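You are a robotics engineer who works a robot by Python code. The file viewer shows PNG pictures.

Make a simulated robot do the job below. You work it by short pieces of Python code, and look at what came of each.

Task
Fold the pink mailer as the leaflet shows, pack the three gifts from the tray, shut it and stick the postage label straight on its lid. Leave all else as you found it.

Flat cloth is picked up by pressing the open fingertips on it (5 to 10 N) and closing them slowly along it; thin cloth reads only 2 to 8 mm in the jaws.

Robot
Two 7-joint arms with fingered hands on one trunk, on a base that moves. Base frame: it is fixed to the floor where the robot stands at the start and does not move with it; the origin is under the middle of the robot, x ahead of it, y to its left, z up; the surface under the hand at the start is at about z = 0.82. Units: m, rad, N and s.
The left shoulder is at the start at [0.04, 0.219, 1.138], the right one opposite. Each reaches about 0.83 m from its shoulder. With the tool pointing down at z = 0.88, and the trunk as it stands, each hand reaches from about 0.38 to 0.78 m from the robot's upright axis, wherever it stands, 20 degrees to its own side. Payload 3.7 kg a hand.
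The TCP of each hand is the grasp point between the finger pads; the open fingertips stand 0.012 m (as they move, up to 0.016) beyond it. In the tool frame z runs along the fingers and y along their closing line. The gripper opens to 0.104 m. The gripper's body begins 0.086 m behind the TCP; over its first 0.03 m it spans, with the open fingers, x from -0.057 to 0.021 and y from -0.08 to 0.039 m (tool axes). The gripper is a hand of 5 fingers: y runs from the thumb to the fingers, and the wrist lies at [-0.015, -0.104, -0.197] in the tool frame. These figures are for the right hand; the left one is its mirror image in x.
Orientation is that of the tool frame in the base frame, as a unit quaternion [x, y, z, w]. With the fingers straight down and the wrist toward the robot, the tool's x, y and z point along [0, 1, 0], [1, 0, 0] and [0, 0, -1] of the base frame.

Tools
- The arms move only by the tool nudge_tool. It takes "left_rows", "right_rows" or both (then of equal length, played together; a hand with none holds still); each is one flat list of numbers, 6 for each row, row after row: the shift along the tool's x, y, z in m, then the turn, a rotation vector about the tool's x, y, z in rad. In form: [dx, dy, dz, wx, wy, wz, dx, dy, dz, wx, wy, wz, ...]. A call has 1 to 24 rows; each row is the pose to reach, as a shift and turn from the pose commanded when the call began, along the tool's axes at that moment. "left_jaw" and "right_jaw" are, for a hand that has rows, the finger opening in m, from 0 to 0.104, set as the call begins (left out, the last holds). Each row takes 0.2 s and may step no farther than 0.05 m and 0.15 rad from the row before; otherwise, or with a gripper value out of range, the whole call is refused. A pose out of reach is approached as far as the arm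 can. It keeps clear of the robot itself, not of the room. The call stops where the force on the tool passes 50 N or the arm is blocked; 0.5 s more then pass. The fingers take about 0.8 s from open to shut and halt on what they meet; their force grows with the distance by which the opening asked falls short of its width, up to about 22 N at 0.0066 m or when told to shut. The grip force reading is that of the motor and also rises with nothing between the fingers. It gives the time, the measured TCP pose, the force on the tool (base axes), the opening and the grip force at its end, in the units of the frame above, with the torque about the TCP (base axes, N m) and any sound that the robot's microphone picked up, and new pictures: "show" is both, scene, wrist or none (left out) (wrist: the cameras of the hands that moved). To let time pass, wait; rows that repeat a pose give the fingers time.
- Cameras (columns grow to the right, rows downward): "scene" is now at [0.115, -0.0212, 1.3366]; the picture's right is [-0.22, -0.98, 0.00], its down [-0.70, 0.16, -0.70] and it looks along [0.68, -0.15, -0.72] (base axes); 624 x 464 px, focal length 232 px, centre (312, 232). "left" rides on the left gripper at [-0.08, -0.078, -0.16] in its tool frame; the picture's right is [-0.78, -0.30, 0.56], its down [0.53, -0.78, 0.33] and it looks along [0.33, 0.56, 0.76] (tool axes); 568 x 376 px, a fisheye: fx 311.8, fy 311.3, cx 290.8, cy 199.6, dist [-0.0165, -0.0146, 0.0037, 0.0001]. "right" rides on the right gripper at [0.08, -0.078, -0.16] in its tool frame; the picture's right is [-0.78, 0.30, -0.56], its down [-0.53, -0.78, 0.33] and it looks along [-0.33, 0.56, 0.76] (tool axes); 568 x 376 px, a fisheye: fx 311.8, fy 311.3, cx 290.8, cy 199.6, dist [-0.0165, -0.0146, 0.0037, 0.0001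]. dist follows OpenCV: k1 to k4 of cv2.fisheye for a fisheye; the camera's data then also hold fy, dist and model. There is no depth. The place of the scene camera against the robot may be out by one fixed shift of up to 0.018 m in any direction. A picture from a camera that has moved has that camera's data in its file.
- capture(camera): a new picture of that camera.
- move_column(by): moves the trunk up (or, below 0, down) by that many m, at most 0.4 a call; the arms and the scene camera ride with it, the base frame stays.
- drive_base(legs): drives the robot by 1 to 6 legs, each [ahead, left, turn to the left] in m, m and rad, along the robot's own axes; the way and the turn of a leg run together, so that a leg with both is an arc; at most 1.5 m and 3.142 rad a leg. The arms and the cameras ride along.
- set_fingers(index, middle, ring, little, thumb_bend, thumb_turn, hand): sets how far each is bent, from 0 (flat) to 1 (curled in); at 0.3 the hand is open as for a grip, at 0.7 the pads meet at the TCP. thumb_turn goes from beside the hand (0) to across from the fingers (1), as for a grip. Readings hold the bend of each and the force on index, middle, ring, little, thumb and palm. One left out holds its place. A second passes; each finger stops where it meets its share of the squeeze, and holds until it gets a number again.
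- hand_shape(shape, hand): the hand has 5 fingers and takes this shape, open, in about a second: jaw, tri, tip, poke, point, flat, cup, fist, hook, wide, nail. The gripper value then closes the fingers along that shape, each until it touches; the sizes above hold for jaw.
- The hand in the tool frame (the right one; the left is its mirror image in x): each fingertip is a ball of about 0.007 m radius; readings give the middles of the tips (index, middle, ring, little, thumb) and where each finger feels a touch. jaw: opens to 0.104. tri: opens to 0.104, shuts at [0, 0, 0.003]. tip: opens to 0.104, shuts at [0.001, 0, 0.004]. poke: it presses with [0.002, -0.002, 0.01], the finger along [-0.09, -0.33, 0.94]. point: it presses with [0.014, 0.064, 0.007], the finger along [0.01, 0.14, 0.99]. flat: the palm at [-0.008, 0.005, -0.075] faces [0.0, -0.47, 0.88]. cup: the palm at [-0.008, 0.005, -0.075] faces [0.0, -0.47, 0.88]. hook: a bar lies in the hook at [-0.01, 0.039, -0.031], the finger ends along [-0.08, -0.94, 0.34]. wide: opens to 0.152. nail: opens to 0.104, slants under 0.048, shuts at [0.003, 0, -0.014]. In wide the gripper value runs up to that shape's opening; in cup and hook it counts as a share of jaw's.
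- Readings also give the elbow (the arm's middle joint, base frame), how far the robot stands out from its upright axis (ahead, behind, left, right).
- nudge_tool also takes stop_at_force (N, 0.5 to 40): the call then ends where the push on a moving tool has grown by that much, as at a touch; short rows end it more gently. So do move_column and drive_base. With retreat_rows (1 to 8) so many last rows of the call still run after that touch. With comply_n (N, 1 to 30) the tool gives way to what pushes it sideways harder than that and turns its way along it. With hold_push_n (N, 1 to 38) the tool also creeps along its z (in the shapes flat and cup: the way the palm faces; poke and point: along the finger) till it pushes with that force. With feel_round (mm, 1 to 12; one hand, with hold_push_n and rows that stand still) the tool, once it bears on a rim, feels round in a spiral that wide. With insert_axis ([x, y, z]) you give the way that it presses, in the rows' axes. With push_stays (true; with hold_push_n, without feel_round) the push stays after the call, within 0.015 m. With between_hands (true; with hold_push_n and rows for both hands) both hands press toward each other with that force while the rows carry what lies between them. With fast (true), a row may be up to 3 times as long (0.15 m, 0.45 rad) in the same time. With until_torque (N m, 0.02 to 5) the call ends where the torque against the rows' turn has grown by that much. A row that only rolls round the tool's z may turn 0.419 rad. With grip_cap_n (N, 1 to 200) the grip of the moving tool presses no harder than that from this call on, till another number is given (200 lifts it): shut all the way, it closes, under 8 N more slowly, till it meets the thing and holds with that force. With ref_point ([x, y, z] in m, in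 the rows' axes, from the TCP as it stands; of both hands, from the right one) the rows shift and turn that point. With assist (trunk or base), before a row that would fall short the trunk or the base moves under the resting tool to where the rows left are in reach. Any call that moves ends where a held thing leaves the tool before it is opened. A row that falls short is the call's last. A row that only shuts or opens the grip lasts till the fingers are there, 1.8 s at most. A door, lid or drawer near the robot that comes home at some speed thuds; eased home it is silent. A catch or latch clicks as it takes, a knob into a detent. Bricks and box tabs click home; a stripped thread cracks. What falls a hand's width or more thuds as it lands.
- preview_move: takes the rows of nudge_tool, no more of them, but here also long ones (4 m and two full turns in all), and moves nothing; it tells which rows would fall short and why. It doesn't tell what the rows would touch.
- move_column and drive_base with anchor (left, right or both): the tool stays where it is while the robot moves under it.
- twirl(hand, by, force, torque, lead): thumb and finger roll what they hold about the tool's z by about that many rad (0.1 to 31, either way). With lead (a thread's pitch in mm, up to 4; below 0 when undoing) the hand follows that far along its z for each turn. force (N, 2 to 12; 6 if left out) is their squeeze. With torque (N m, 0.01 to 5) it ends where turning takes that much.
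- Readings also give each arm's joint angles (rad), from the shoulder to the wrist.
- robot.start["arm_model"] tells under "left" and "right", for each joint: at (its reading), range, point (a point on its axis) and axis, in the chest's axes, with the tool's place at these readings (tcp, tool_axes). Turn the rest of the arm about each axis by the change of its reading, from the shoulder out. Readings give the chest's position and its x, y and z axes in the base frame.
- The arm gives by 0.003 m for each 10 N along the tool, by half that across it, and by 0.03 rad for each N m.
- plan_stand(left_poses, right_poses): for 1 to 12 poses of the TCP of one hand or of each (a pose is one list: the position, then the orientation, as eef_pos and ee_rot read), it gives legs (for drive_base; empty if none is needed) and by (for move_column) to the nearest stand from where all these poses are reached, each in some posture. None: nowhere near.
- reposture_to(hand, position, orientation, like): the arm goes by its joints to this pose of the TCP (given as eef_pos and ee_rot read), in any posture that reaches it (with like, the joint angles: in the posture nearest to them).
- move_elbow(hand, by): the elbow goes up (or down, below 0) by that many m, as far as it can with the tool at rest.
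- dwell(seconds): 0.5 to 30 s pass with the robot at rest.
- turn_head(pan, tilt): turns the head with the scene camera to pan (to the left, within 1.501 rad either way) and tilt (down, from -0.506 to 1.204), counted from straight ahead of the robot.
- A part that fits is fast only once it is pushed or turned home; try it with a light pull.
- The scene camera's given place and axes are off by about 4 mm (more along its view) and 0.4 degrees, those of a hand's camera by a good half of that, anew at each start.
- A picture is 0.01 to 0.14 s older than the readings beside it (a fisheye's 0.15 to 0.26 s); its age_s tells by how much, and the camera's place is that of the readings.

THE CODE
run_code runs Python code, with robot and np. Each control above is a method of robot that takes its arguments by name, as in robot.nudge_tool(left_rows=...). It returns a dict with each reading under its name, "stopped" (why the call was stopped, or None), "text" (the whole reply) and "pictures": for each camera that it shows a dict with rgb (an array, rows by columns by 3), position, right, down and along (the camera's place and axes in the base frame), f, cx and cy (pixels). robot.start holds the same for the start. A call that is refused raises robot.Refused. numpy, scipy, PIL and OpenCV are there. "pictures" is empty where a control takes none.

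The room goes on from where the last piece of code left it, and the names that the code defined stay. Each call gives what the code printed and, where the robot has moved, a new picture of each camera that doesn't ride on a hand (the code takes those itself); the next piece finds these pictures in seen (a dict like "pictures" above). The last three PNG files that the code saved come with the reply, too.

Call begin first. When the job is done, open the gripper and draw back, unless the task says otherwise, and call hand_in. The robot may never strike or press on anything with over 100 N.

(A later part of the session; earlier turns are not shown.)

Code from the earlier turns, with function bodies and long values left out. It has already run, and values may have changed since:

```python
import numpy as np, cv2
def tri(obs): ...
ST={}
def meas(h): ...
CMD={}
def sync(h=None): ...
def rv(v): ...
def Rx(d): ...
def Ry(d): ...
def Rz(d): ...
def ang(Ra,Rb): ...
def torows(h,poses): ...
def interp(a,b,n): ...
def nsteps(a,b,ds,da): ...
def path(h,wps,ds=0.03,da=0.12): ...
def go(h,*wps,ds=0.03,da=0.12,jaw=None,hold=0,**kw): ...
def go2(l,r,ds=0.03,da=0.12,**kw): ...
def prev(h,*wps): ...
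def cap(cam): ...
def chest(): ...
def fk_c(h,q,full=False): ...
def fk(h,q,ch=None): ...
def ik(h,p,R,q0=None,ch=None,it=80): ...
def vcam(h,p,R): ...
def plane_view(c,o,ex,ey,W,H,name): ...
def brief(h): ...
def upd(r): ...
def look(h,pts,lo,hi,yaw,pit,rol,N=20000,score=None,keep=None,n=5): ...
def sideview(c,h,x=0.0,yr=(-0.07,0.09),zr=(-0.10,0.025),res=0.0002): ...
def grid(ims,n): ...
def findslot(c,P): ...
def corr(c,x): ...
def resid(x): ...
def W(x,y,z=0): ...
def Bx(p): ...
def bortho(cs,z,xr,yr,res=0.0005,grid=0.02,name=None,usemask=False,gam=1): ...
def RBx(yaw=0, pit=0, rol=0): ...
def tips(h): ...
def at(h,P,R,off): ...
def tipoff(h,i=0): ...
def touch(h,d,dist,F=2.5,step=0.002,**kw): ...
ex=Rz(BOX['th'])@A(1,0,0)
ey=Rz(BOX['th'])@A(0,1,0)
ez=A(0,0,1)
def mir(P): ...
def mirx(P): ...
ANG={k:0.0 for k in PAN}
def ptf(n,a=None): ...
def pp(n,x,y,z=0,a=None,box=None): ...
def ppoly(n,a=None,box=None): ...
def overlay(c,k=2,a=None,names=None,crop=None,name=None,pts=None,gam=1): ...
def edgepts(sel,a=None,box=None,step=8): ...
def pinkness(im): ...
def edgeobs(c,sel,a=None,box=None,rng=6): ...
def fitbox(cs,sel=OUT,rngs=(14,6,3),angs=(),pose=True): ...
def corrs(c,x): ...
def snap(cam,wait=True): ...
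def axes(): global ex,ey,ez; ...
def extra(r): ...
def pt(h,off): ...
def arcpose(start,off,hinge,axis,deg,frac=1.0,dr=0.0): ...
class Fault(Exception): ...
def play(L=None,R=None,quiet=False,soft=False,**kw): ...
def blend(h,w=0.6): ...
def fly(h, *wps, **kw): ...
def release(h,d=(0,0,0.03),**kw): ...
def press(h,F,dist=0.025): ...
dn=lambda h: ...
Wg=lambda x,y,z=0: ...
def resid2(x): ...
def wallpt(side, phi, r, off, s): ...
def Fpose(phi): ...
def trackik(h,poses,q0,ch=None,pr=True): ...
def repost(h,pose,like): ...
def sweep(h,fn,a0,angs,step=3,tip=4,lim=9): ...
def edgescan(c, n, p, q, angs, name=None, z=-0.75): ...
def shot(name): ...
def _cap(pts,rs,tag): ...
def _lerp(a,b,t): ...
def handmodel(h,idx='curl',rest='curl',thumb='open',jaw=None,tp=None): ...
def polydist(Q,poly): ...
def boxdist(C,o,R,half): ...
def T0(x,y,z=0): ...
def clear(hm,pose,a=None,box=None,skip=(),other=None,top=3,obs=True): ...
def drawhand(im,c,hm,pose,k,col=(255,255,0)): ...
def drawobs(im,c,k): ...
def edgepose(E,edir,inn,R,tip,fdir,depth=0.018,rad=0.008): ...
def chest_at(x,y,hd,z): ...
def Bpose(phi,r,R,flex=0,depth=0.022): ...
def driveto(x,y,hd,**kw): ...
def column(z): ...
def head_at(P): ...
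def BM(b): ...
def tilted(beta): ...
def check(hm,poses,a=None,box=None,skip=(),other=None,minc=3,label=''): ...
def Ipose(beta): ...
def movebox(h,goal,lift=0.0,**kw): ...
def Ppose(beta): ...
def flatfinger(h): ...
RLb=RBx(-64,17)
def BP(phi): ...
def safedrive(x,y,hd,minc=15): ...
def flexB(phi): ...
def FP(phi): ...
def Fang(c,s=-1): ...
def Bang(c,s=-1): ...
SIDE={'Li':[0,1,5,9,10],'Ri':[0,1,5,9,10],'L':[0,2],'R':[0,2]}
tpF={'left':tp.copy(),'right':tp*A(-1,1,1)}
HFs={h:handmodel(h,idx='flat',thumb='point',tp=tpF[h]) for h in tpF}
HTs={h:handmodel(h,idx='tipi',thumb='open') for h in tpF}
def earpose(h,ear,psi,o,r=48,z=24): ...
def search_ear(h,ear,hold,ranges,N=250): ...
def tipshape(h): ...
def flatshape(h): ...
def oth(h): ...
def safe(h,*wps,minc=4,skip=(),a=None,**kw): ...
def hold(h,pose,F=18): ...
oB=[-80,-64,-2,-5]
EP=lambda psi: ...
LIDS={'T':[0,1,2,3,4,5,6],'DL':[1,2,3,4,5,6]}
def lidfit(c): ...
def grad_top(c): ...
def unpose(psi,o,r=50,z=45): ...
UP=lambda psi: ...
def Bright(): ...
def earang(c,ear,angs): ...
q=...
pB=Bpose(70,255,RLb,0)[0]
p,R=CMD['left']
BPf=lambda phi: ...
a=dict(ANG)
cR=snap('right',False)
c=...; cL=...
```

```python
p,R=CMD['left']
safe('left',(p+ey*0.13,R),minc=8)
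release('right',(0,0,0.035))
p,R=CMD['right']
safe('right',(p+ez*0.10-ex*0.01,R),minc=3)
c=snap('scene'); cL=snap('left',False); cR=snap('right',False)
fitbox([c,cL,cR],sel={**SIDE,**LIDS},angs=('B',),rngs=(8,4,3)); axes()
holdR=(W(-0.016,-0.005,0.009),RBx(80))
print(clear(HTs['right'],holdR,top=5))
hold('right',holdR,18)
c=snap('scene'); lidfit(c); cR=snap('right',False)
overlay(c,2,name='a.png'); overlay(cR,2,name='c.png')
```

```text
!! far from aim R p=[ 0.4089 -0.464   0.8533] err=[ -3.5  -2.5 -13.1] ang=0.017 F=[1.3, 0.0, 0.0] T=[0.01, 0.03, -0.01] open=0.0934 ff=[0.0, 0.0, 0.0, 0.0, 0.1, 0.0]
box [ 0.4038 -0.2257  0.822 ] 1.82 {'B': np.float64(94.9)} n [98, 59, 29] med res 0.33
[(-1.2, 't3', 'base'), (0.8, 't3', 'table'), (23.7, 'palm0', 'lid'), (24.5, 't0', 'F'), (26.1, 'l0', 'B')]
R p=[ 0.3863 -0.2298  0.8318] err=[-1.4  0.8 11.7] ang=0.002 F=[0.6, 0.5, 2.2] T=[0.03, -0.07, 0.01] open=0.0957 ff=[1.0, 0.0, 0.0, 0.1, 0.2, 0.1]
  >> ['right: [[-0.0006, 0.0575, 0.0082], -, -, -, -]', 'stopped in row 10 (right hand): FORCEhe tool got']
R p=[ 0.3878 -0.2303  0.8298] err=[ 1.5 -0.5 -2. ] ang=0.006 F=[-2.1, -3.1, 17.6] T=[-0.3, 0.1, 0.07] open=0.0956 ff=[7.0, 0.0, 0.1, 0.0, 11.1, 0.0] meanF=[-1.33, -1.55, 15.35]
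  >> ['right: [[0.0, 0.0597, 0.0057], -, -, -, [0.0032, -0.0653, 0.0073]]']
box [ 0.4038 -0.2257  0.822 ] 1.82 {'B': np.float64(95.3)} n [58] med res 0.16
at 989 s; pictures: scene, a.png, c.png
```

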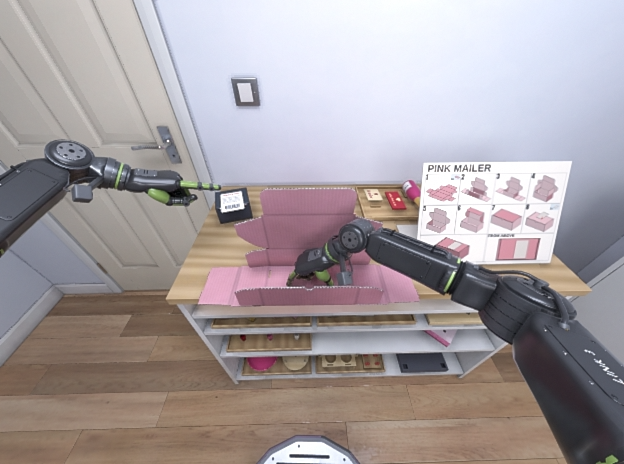

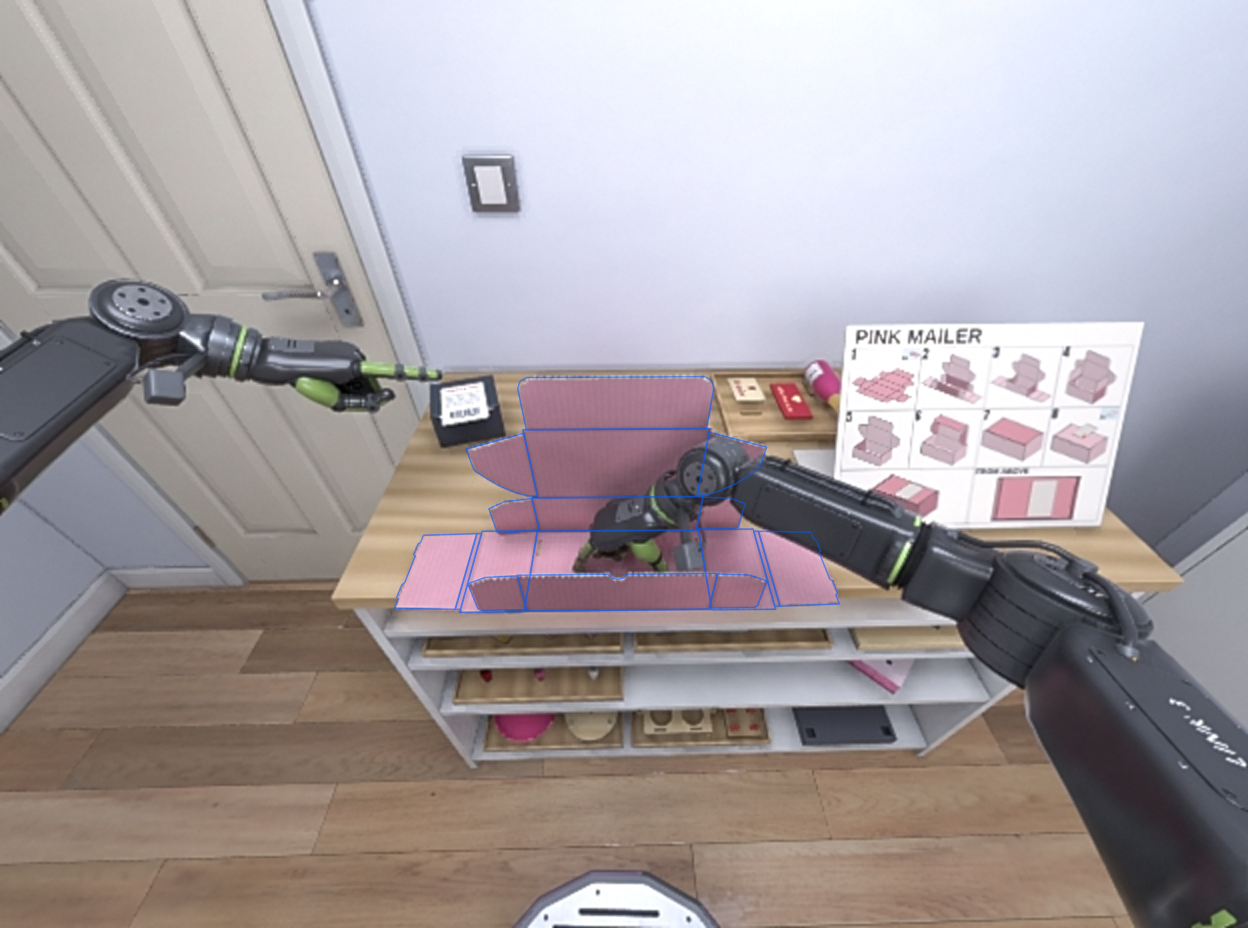

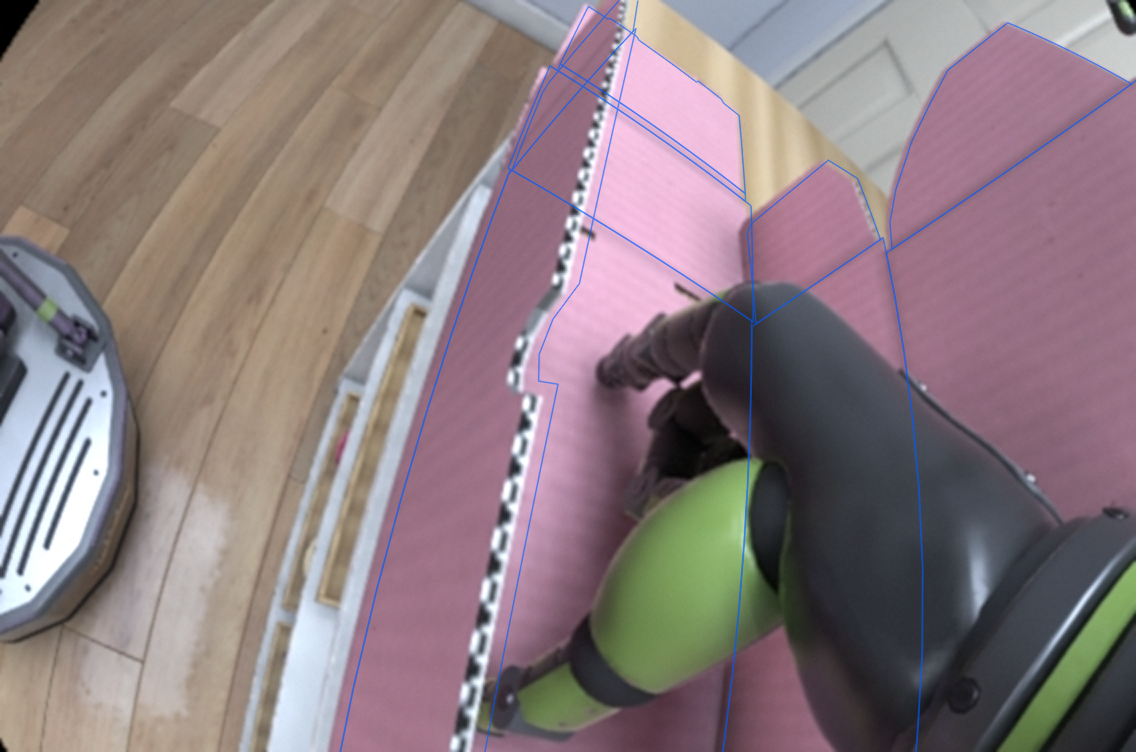

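```python
print(oB); ANG['BL']=8
EP=lambda psi: earpose('left','BL',psi,oB,z=21)[0]
e0=EP(-12)
for psi in (-12,30,60,95,128):
    pose,a=earpose('left','BL',psi,oB,z=21); print(psi,clear(HFs['left'],pose,a,skip=[('i2','BL')],other=oth('left')))
p,R=CMD['left']
safe('left',(e0[0]+ey*0.09+ez*0.10-ex*0.02,e0[1]),(e0[0]+ey*0.06+ez*0.01,e0[1]),minc=8)
c=snap('scene'); lidfit(c)
safe('left',e0,minc=2,ds=0.015)
c=snap('scene'); lidfit(c)
B0=ANG['B']
for a0,a1 in((-12,30),(30,60),(60,90)):
    sweep('left',EP,a0,[a1],step=5,tip=0,lim=4); c=snap('scene'); lidfit(c); ANG['B']=B0
cL=snap('left',False); cR=snap('right',False); ANG['BL']=90
overlay(cL,2,name='b.png'); overlay(cR,2,name='c.png')
```

```text
[-80, -64, -2, -5]
-12 [(10.6, 'i1', 'BL'), (17.4, 'i2', 'table'), (18.0, 't2', 'Li')]
30 [(5.6, 'i1', 'BL'), (12.1, 'i2', 'L'), (14.1, 'i2', 'table')]
60 [(9.3, 'i1', 'BL'), (10.2, 'i2', 'L'), (12.2, 'i2', 'table')]
95 [(9.1, 'i2', 'L'), (9.1, 'i2', 'base'), (11.1, 'i1', 'BL')]
128 [(9.6, 'i2', 'base'), (10.0, 'i1', 'BL'), (11.6, 'i2', 'table')]
box [ 0.4038 -0.2257  0.822 ] 1.81 {'B': np.float64(95.3)} n [58] med res 0.18
box [ 0.4038 -0.2257  0.822 ] 1.81 {'B': np.float64(95.3)} n [58] med res 0.15
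30 F [0.22 0.09 0.23] |F| 0.33 ff [0.2, 0.1, 0.1, 0.0, 0.0, 0.0] tip [0.0482 0.1695 0.0188] other [9.4, 0.1, 0.0, 0.1, 8.7, 0.1]
box [ 0.4038 -0.2257  0.822 ] 1.81 {'B': np.float64(95.3)} n [58] med res 0.18
60 F [ 0.33  0.64 -0.06] |F| 0.72 ff [1.0, 0.0, 0.1, 0.1, 0.0, 0.0] tip [0.0271 0.1496 0.0163] other [9.7, 0.0, 0.0, 0.1, 8.6, 0.0]
box [ 0.4038 -0.2257  0.822 ] 1.81 {'B': np.float64(93.2)} n [33] med res 0.25
90 F [-0.26  0.85 -0.32] |F| 0.94 ff [0.9, 0.1, 0.1, 0.0, 0.1, 0.1] tip [0.0152 0.1258 0.0199] other [10.2, 0.1, 0.0, 0.0, 8.9, 0.0]
box [ 0.4038 -0.2257  0.822 ] 1.81 {'B': np.float64(90.8)} n [32] med res 0.24
at 1011 s; pictures: scene, b.png, c.png
```

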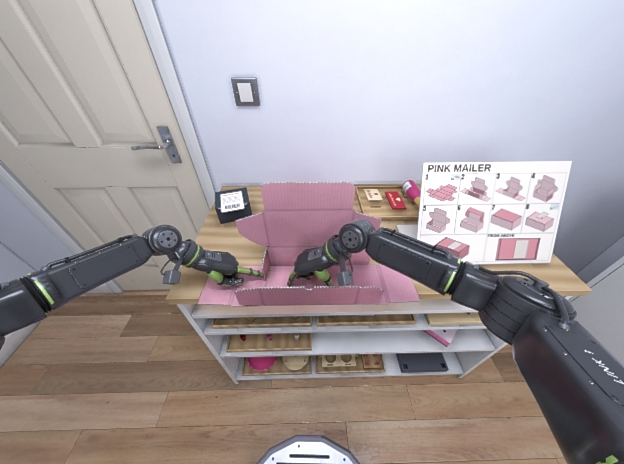

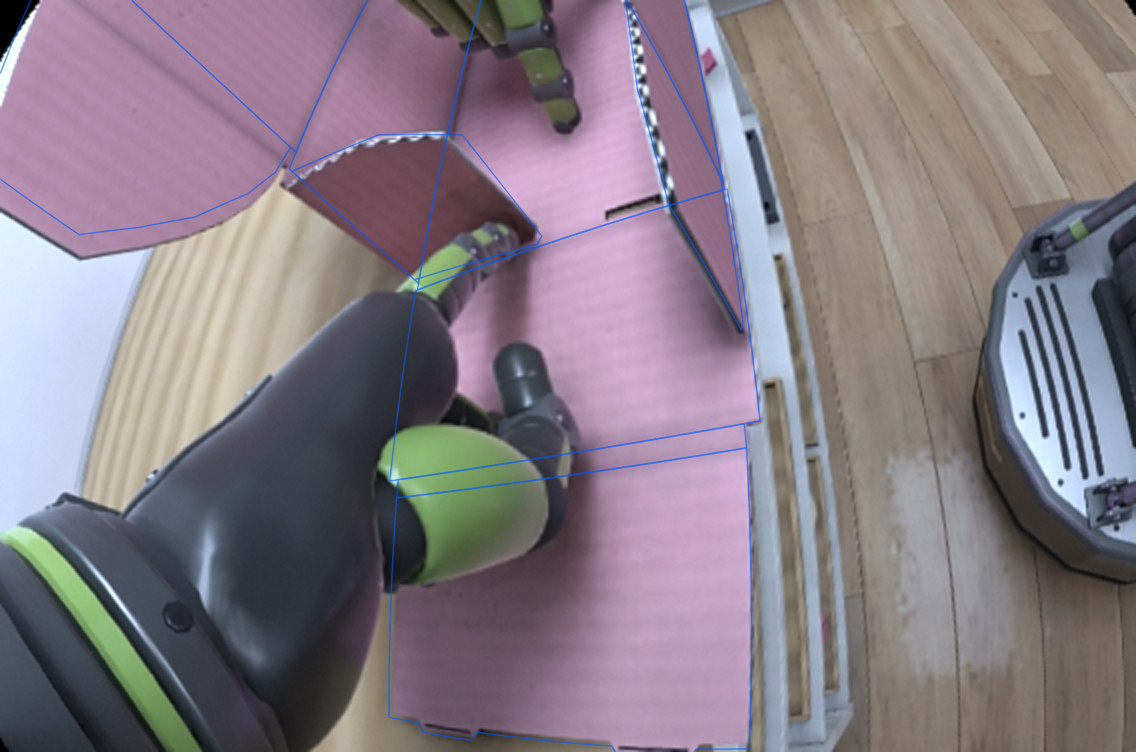

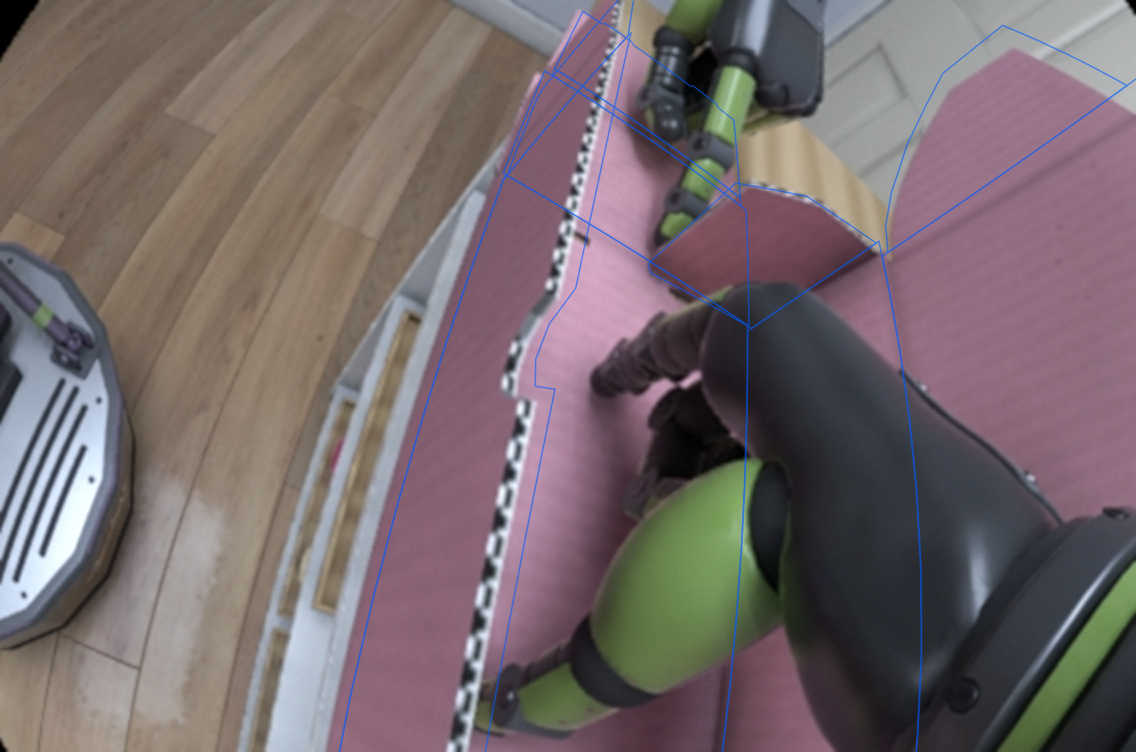

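```python
ANG['B']=92
def EPz(psi):
    z=np.interp(psi,[90,128],[21,15]); return earpose('left','BL',psi,oB,z=z)[0]
for a0,a1 in((90,105),(105,118),(118,127)):
    sweep('left',EPz,a0,[a1],step=4,tip=0,lim=4); c=snap('scene'); lidfit(c); ANG['B']=92
cR=snap('right',False); a=dict(ANG); a['BL']=127; overlay(cR,2,a=a,name='a.png')
sweep('left',EPz,127,[85],step=5,tip=0,lim=4)
p,R=CMD['left']; go('left',(p+ey*0.03+ez*0.01,R),quiet=True)
c=snap('scene'); lidfit(c); cL=snap('left',False); cR=snap('right',False); ANG['BL']=92
print(earang(cL,'BL',np.arange(70,120,0.5)),earang(cR,'BL',np.arange(70,120,0.5)))
overlay(cL,2,name='b.png'); overlay(cR,2,name='c.png')
```

```text
105 F [-0.22  0.75  0.19] |F| 0.8 ff [0.6, 0.1, 0.0, 0.0, 0.0, 0.0] tip [0.0116 0.1239 0.0091] other [9.5, 0.0, 0.1, 0.1, 8.5, 0.0]
box [ 0.4038 -0.2257  0.822 ] 1.81 {'B': np.float64(89.5)} n [29] med res 0.17
118 F [-0.47  0.88  0.01] |F| 0.99 ff [1.1, 0.0, 0.0, 0.0, 0.0, 0.1] tip [0.025  0.108  0.0153] other [9.9, 0.0, 0.0, 0.0, 8.0, 0.0]
box [ 0.4038 -0.2257  0.822 ] 1.81 {'B': np.float64(87.4)} n [30] med res 0.16
127 F [-0.55  0.96 -0.27] |F| 1.14 ff [1.1, 0.1, 0.0, 0.1, 0.0, 0.0] tip [0.0163 0.1014 0.0093] other [9.5, 0.1, 0.0, 0.1, 8.4, 0.0]
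box [ 0.4038 -0.2257  0.822 ] 1.81 {'B': np.float64(85.7)} n [28] med res 0.17
85 F [0.4  0.06 0.12] |F| 0.42 ff [0.1, 0.0, 0.1, 0.1, 0.0, 0.0] tip [0.0172 0.1349 0.0168] other [9.9, 0.1, 0.0, 0.1, 7.7, 0.0]
box [ 0.4038 -0.2257  0.822 ] 1.81 {'B': np.float64(83.8)} n [27] med res 0.22
(75.1, 6.8) (109.8, 9.9)
at 1029 s; pictures: scene, a.png, b.png, c.png
```

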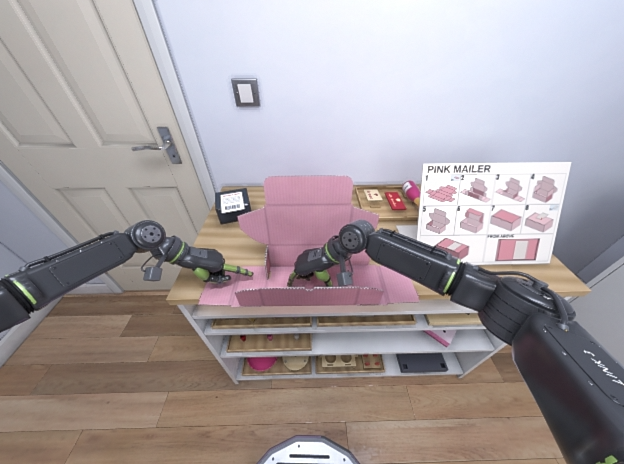

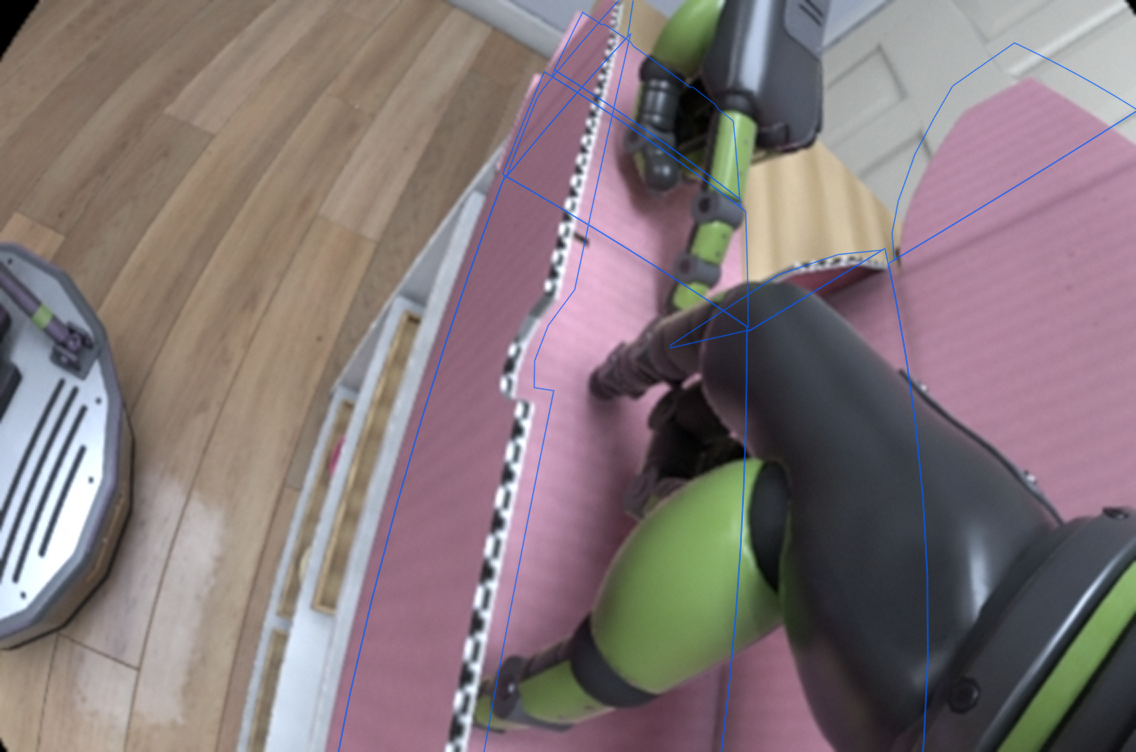

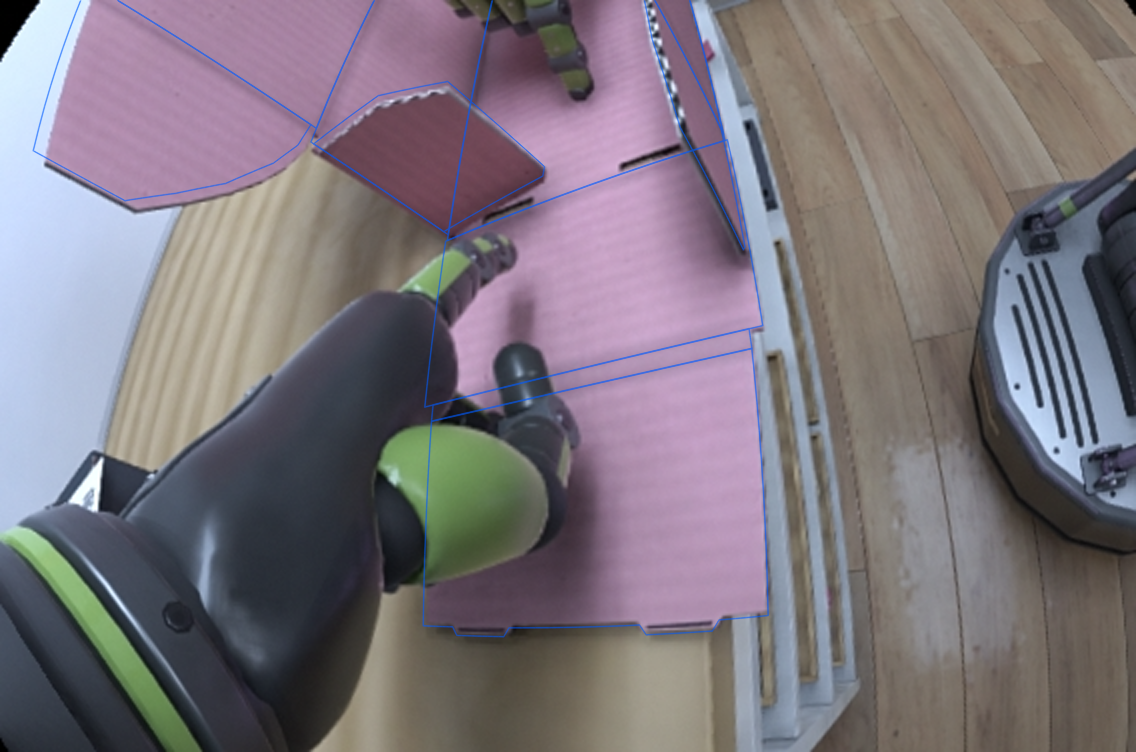

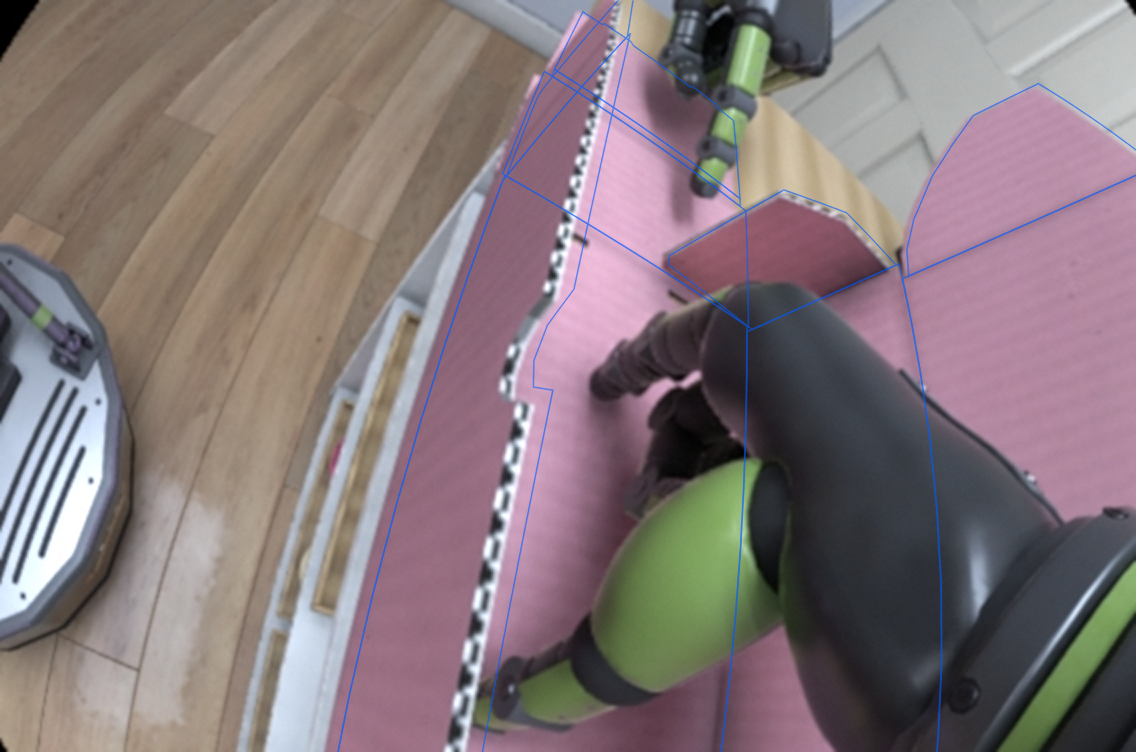

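```python
for i in range(2):
    upd(robot.dwell(seconds=5)); c=snap('scene'); lidfit(c)
p,R=CMD['left']
pB=Bpose(74,255,RLb,0)[0]
safe('left',(p+ey*0.10+ez*0.03,R),(pB[0]+ey*0.14-ex*0.06,pB[1]),(pB[0]+ey*0.11,pB[1]),pB,minc=8)
c=snap('scene'); lidfit(c)
BP0=lambda phi: Bpose(phi,255,RLb,0)[0]
sweep('left',BP0,74,[85,93],step=2,tip=0,lim=4)
c=snap('scene'); ANG['B']=92; lidfit(c); cR=snap('right',False); overlay(cR,2,name='b.png')
sweep('left',BP0,93,[76],step=2,tip=0,lim=4)
c=snap('scene'); ANG['B']=88; fitbox([c],sel=LIDS,angs=('B',),rngs=(14,6,3),pose=False); cR=snap('right',False); overlay(cR,2,name='c.png')
```

```text
box [ 0.4038 -0.2257  0.822 ] 1.81 {'B': np.float64(83.8)} n [27] med res 0.22
box [ 0.4038 -0.2257  0.822 ] 1.81 {'B': np.float64(83.8)} n [27] med res 0.21
box [ 0.4038 -0.2257  0.822 ] 1.81 {'B': np.float64(84.0)} n [28] med res 0.28
85 F [-0.1  -0.28 -0.18] |F| 0.34 ff [0.0, 0.1, 0.1, 0.0, 0.0, 0.0] tip [0.1046 0.0904 0.245 ] other [10.0, 0.0, 0.0, 0.0, 8.9, 0.0]
93 F [-0.23  0.35  0.27] |F| 0.5 ff [0.2, 0.0, 0.0, 0.1, 0.1, 0.1] tip [0.0697 0.0891 0.2466] other [9.9, 0.0, 0.0, 0.0, 9.0, 0.1]
box [ 0.4038 -0.2257  0.822 ] 1.81 {'B': np.float64(93.5)} n [33] med res 0.27
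76 F [0.07 0.25 0.35] |F| 0.43 ff [0.1, 0.0, 0.0, 0.1, 0.1, 0.0] tip [0.1415 0.0913 0.2388] other [9.8, 0.0, 0.0, 0.0, 8.7, 0.1]
box [ 0.4038 -0.2257  0.822 ] 1.81 {'B': np.float64(93.2)} n [33] med res 0.25
at 1062 s; pictures: scene, b.png, c.png
```

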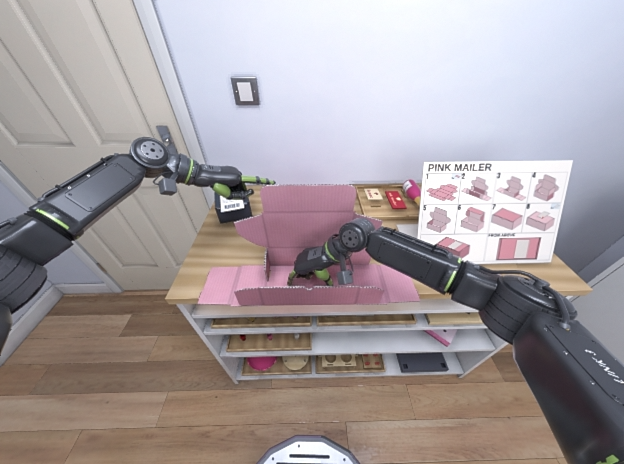

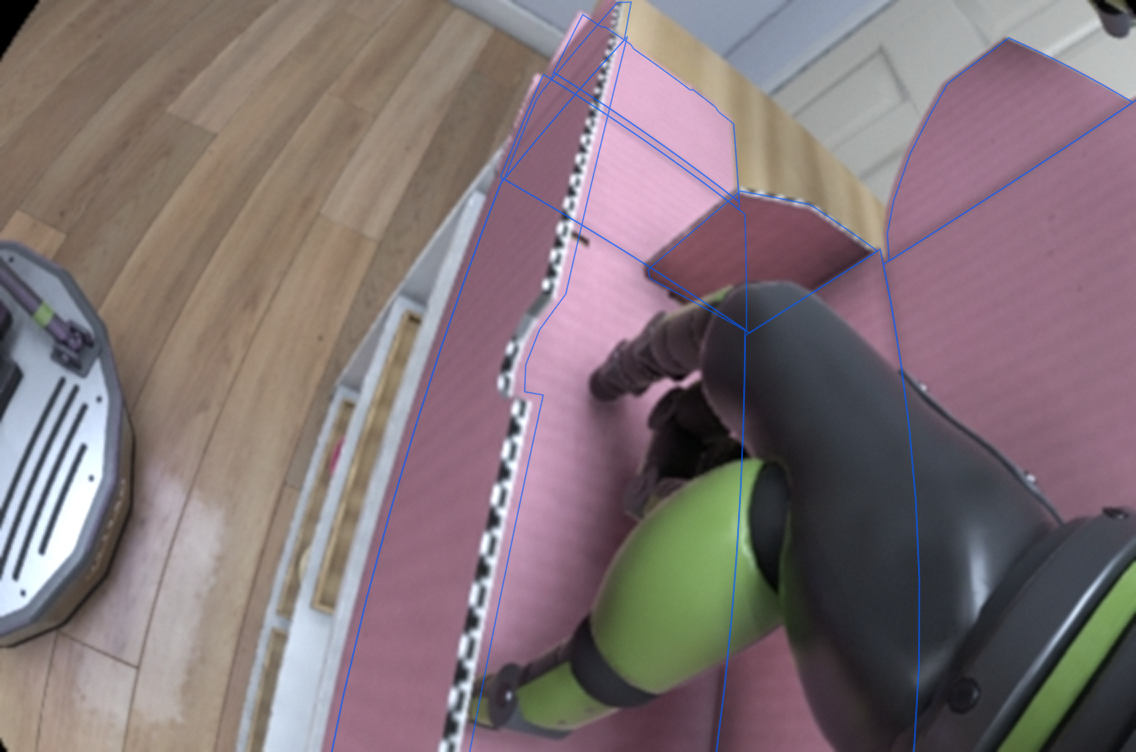

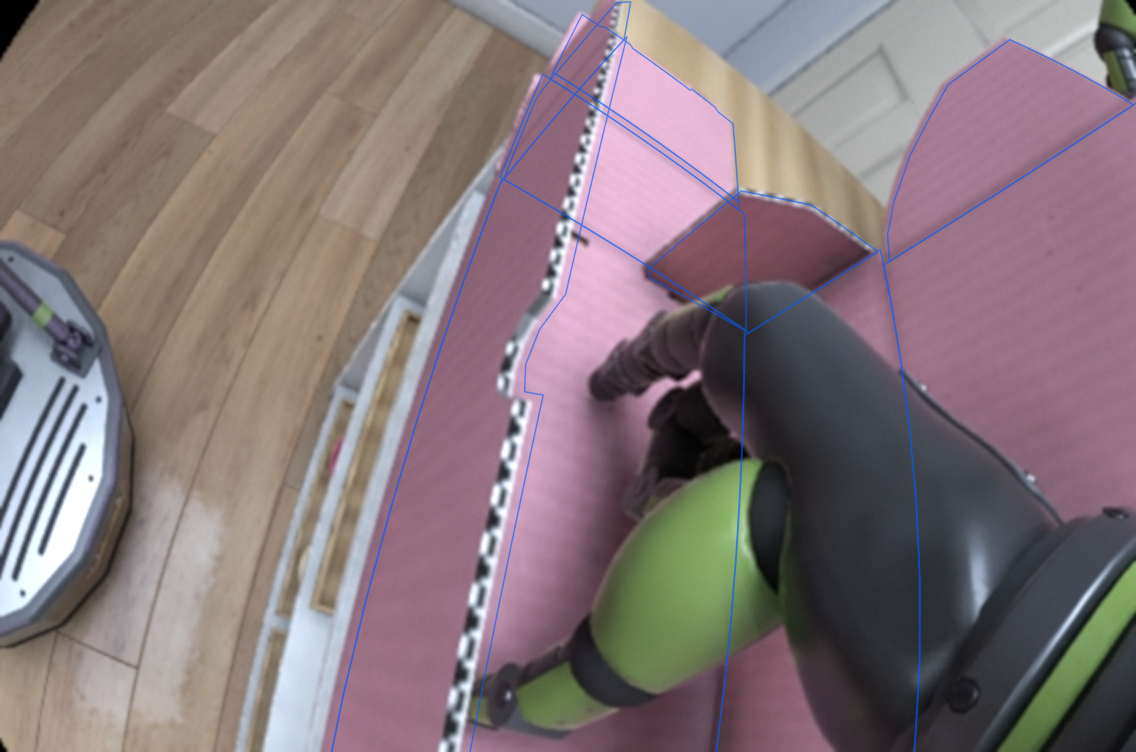

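```python
ANG['B']=93.2
p,R=CMD['left']
safe('left',(p+ey*0.14,R),minc=8)
release('right',(0,0,0.035))
p,R=CMD['right']
safe('right',(p+ez*0.10-ex*0.01,R),minc=3)
hold('right',(W(0.003,-0.238,0.009),RBx(25)),22)
c=snap('scene'); cL=snap('left',False); cR=snap('right',False)
fitbox([c,cL,cR],sel={**SIDE,**LIDS},angs=('B',),rngs=(8,4,3)); axes(); print(Fang(cR,-1))
def FQ(phi,s=-0.045,r=0.066):
    a=dict(ANG); a['F']=phi
    return at(None,wallpt('F',phi,r,0.0088,s),RBx(-30,-5,0),tpF['left'][0]),a
q=None
for phi in (72,90,110,127):
    pose,a=FQ(phi); q,e=ik('left',*pose,q); print(phi,clear(HFs['left'],pose,a,skip=[('i2','F')],other=oth('left')),round(e,4),np.round(q,2),clear(HTs['right'],meas('right'),a,skip=[('i','*'),('t3','*')],top=1))
overlay(c,2,name='a.png')
```

```text
Traceback (most recent call last):
  File "code95", line 7, in <module>
    hold('right',(W(0.003,-0.238,0.009),RBx(25)),22)
    ~~~~^^^^^^^^^^^^^^^^^^^^^^^^^^^^^^^^^^^^^^^^^^^^
  File "code73", line 14, in hold
    up=(pose[0]+A(0,0,0.125),pose[1]); safe(h,up,(pose[0]+A(0,0,0.014),pose[1]))
                                       ~~~~^^^^^^^^^^^^^^^^^^^^^^^^^^^^^^^^^^^^^
  File "code73", line 9, in safe
    w=check(HM[h],path(h,wps,ds=0.012),a,skip=skip,other=oth(h),minc=minc,label=h)
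  File "code54", line 4, in check
    if worst[0]<minc: raise Fault('clearance %s %s'%(label,worst))
                      ^^^^^^^^^^^^^^^^^^^^^^^^^^^^^^^^^^^^^^^^^^^^
Fault: clearance right (2.8, 'i2', 'DR')
at 1069 s; pictures: scene
```

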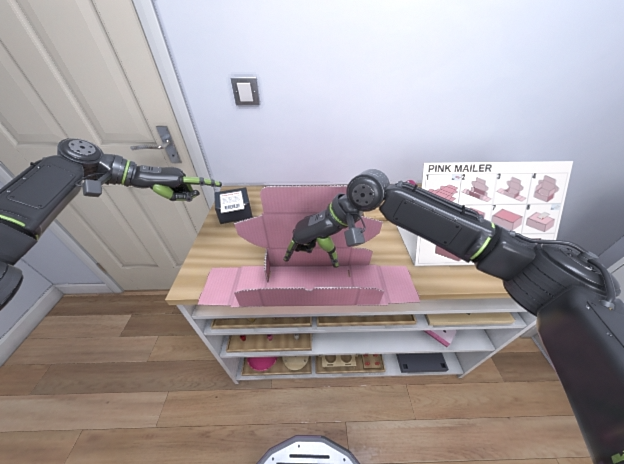

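```python
safe('right',(W(-0.04,-0.238,0.134),RBx(35)),minc=10)
hold('right',(W(0.003,-0.238,0.009),RBx(25)),22)
c=snap('scene'); cL=snap('left',False); cR=snap('right',False)
fitbox([c,cL,cR],sel={**SIDE,**LIDS},angs=('B',),rngs=(8,4,3)); axes(); print(Fang(cR,-1))
def FQ(phi,s=-0.045,r=0.066):
    a=dict(ANG); a['F']=phi
    return at(None,wallpt('F',phi,r,0.0088,s),RBx(-30,-5,0),tpF['left'][0]),a
q=None
for phi in (72,90,110,127):
    pose,a=FQ(phi); q,e=ik('left',*pose,q); print(phi,clear(HFs['left'],pose,a,skip=[('i2','F')],other=oth('left')),round(e,4),np.round(q,2),clear(HTs['right'],meas('right'),a,skip=[('i','*'),('t3','*')],top=1))
overlay(c,2,name='a.png')
```

```text
R p=[ 0.4163 -0.4648  0.8314] err=[ 3.9 -1.1 10.5] ang=0.001 F=[-0.9, -0.6, 2.7] T=[0.02, -0.01, -0.01] open=0.0964 ff=[1.1, 0.0, 0.0, 0.0, 0.6, 0.0]
  >> ['right: [[0.0008, 0.0577, 0.0074], -, -, -, [0.0008, -0.0599, 0.0078]]', 'stopped in row 11 (right hand): FORCEhe tool got']
R p=[ 0.4176 -0.4631  0.8295] err=[ 1.3  1.7 -1.9] ang=0.004 F=[-2.0, -0.1, 20.9] T=[-0.13, 0.38, 0.0] open=0.0877 ff=[7.9, 0.0, 0.0, 0.0, 13.5, 0.0] meanF=[-1.44, -0.3, 18.95]
  >> ['right: [[0.0026, 0.0635, 0.0063], -, -, -, [0.0033, -0.0649, 0.007]]']
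box [ 0.4027 -0.2255  0.822 ] 1.51 {'B': np.float64(92.4)} n [66, 44, 7] med res 0.25
(88.6, 84.3)
72 [(5.5, 'i1', 'F'), (59.2, 'i2', 'base'), (66.9, 'i2', 'FR')] 0.0002 [ 1.1   0.53 -1.53  2.27  0.61 -1.48  1.21] [(16.1, 't2', 'Ri')]
90 [(8.5, 'i1', 'F'), (59.3, 'i2', 'base'), (66.9, 'i2', 'FR')] 0.0 [ 1.12  0.53 -1.5   2.22  0.66 -1.44  1.16] [(16.1, 't2', 'Ri')]
110 [(10.8, 'i1', 'F'), (57.7, 'i2', 'base'), (60.7, 'i2', 'table')] 0.0 [ 1.14  0.54 -1.49  2.15  0.69 -1.39  1.11] [(16.1, 't2', 'Ri')]
127 [(11.8, 'i1', 'F'), (50.7, 'i2', 'base'), (52.7, 'i2', 'table')] 0.0 [ 1.14  0.53 -1.49  2.08  0.7  -1.34  1.07] [(16.1, 't2', 'Ri')]
at 1084 s; pictures: scene, a.png
```

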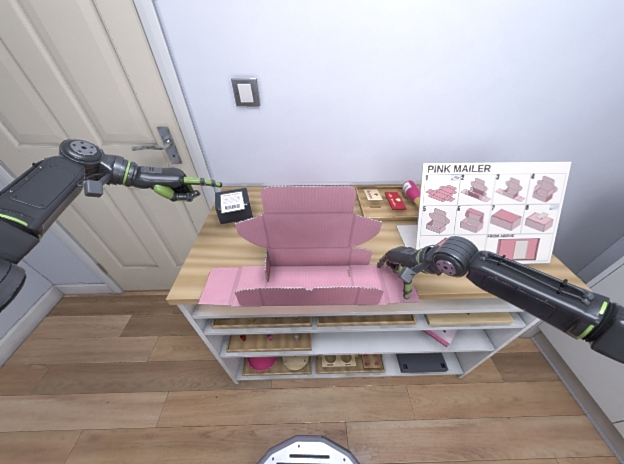

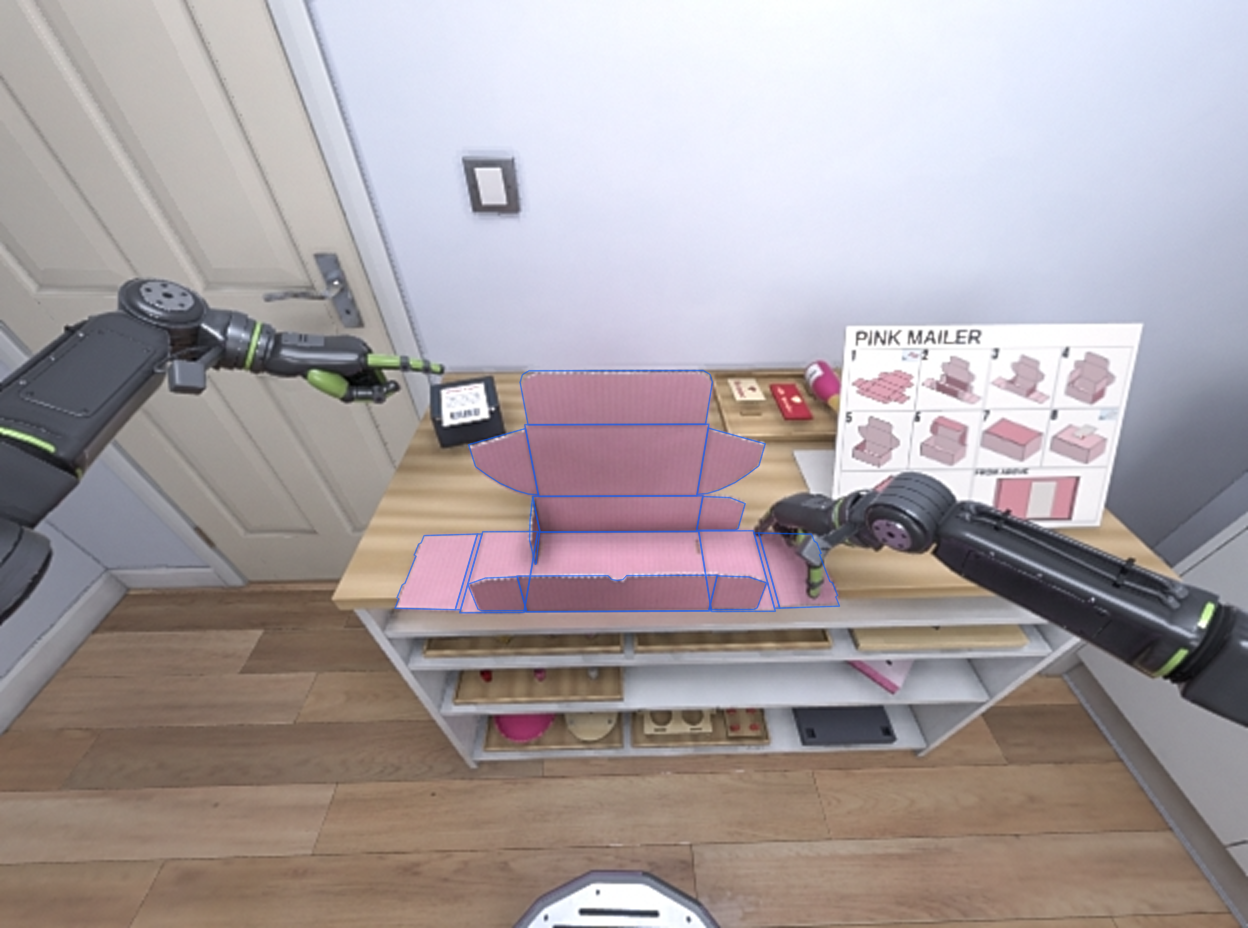

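```python
f0=FQ(76)[0]
p,R=CMD['left']
safe('left',(W(-0.10,0.25,0.20),RBx(-50,-5,0)),(f0[0]+ez*0.08-ex*0.0,f0[1]),f0,minc=5)
FP2=lambda phi: FQ(phi)[0]
sweep('left',FP2,76,[95,110,120,124],step=3,tip=0,lim=6)
cR=snap('right'); print('pushed',edgescan(cR,'F',(-149,-60),(-148,-135),np.arange(105,135,0.25)))
a=dict(ANG); a['F']=124; overlay(cR,2,a=a,name='b.png')
sweep('left',FP2,124,[100,82],step=4,tip=0,lim=6)
cR=snap('right'); cL=snap('left',False); print('rest',Fang(cR,-1),Fang(cL,-1)); ANG['F']=Fang(cR,-1)[0]
overlay(cR,2,name='c.png')
```

```text
95 F [-0.46 -0.41 -0.24] |F| 0.66 ff [0.3, 0.0, 0.0, 0.0, 0.0, 0.0] tip [-0.0721 -0.0445  0.0647] other [11.1, 0.0, 0.0, 0.0, 11.8, 0.0]
110 F [-1.64 -0.17  0.35] |F| 1.69 ff [1.1, 0.0, 0.1, 0.0, 0.0, 0.0] tip [-0.0508 -0.0413  0.0662] other [11.2, 0.0, 0.0, 0.0, 11.2, 0.0]
120 F [-1.91 -0.05  0.49] |F| 1.97 ff [2.3, 0.0, 0.0, 0.0, 0.1, 0.0] tip [-0.0406 -0.0457  0.0625] other [10.5, 0.0, 0.1, 0.0, 11.7, 0.0]
124 F [-1.89 -0.99  1.77] |F| 2.77 ff [2.4, 0.1, 0.0, 0.0, 0.0, 0.1] tip [-0.0415 -0.0404  0.0537] other [10.7, 0.1, 0.0, 0.0, 11.3, 0.0]
pushed (119.4, 22.1)
100 F [-0.91  0.03 -0.23] |F| 0.94 ff [0.9, 0.1, 0.1, 0.0, 0.0, 0.0] tip [-0.0655 -0.0466  0.0657] other [10.9, 0.0, 0.1, 0.1, 11.8, 0.0]
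82 F [ 0.23 -0.13 -0.09] |F| 0.27 ff [0.1, 0.0, 0.1, 0.0, 0.0, 0.1] tip [-0.0852 -0.0451  0.0617] other [11.1, 0.0, 0.1, 0.1, 11.9, 0.1]
rest (93.1, 83.9) (95.2, 25.8)
at 1110 s; pictures: scene, b.png, c.png
```

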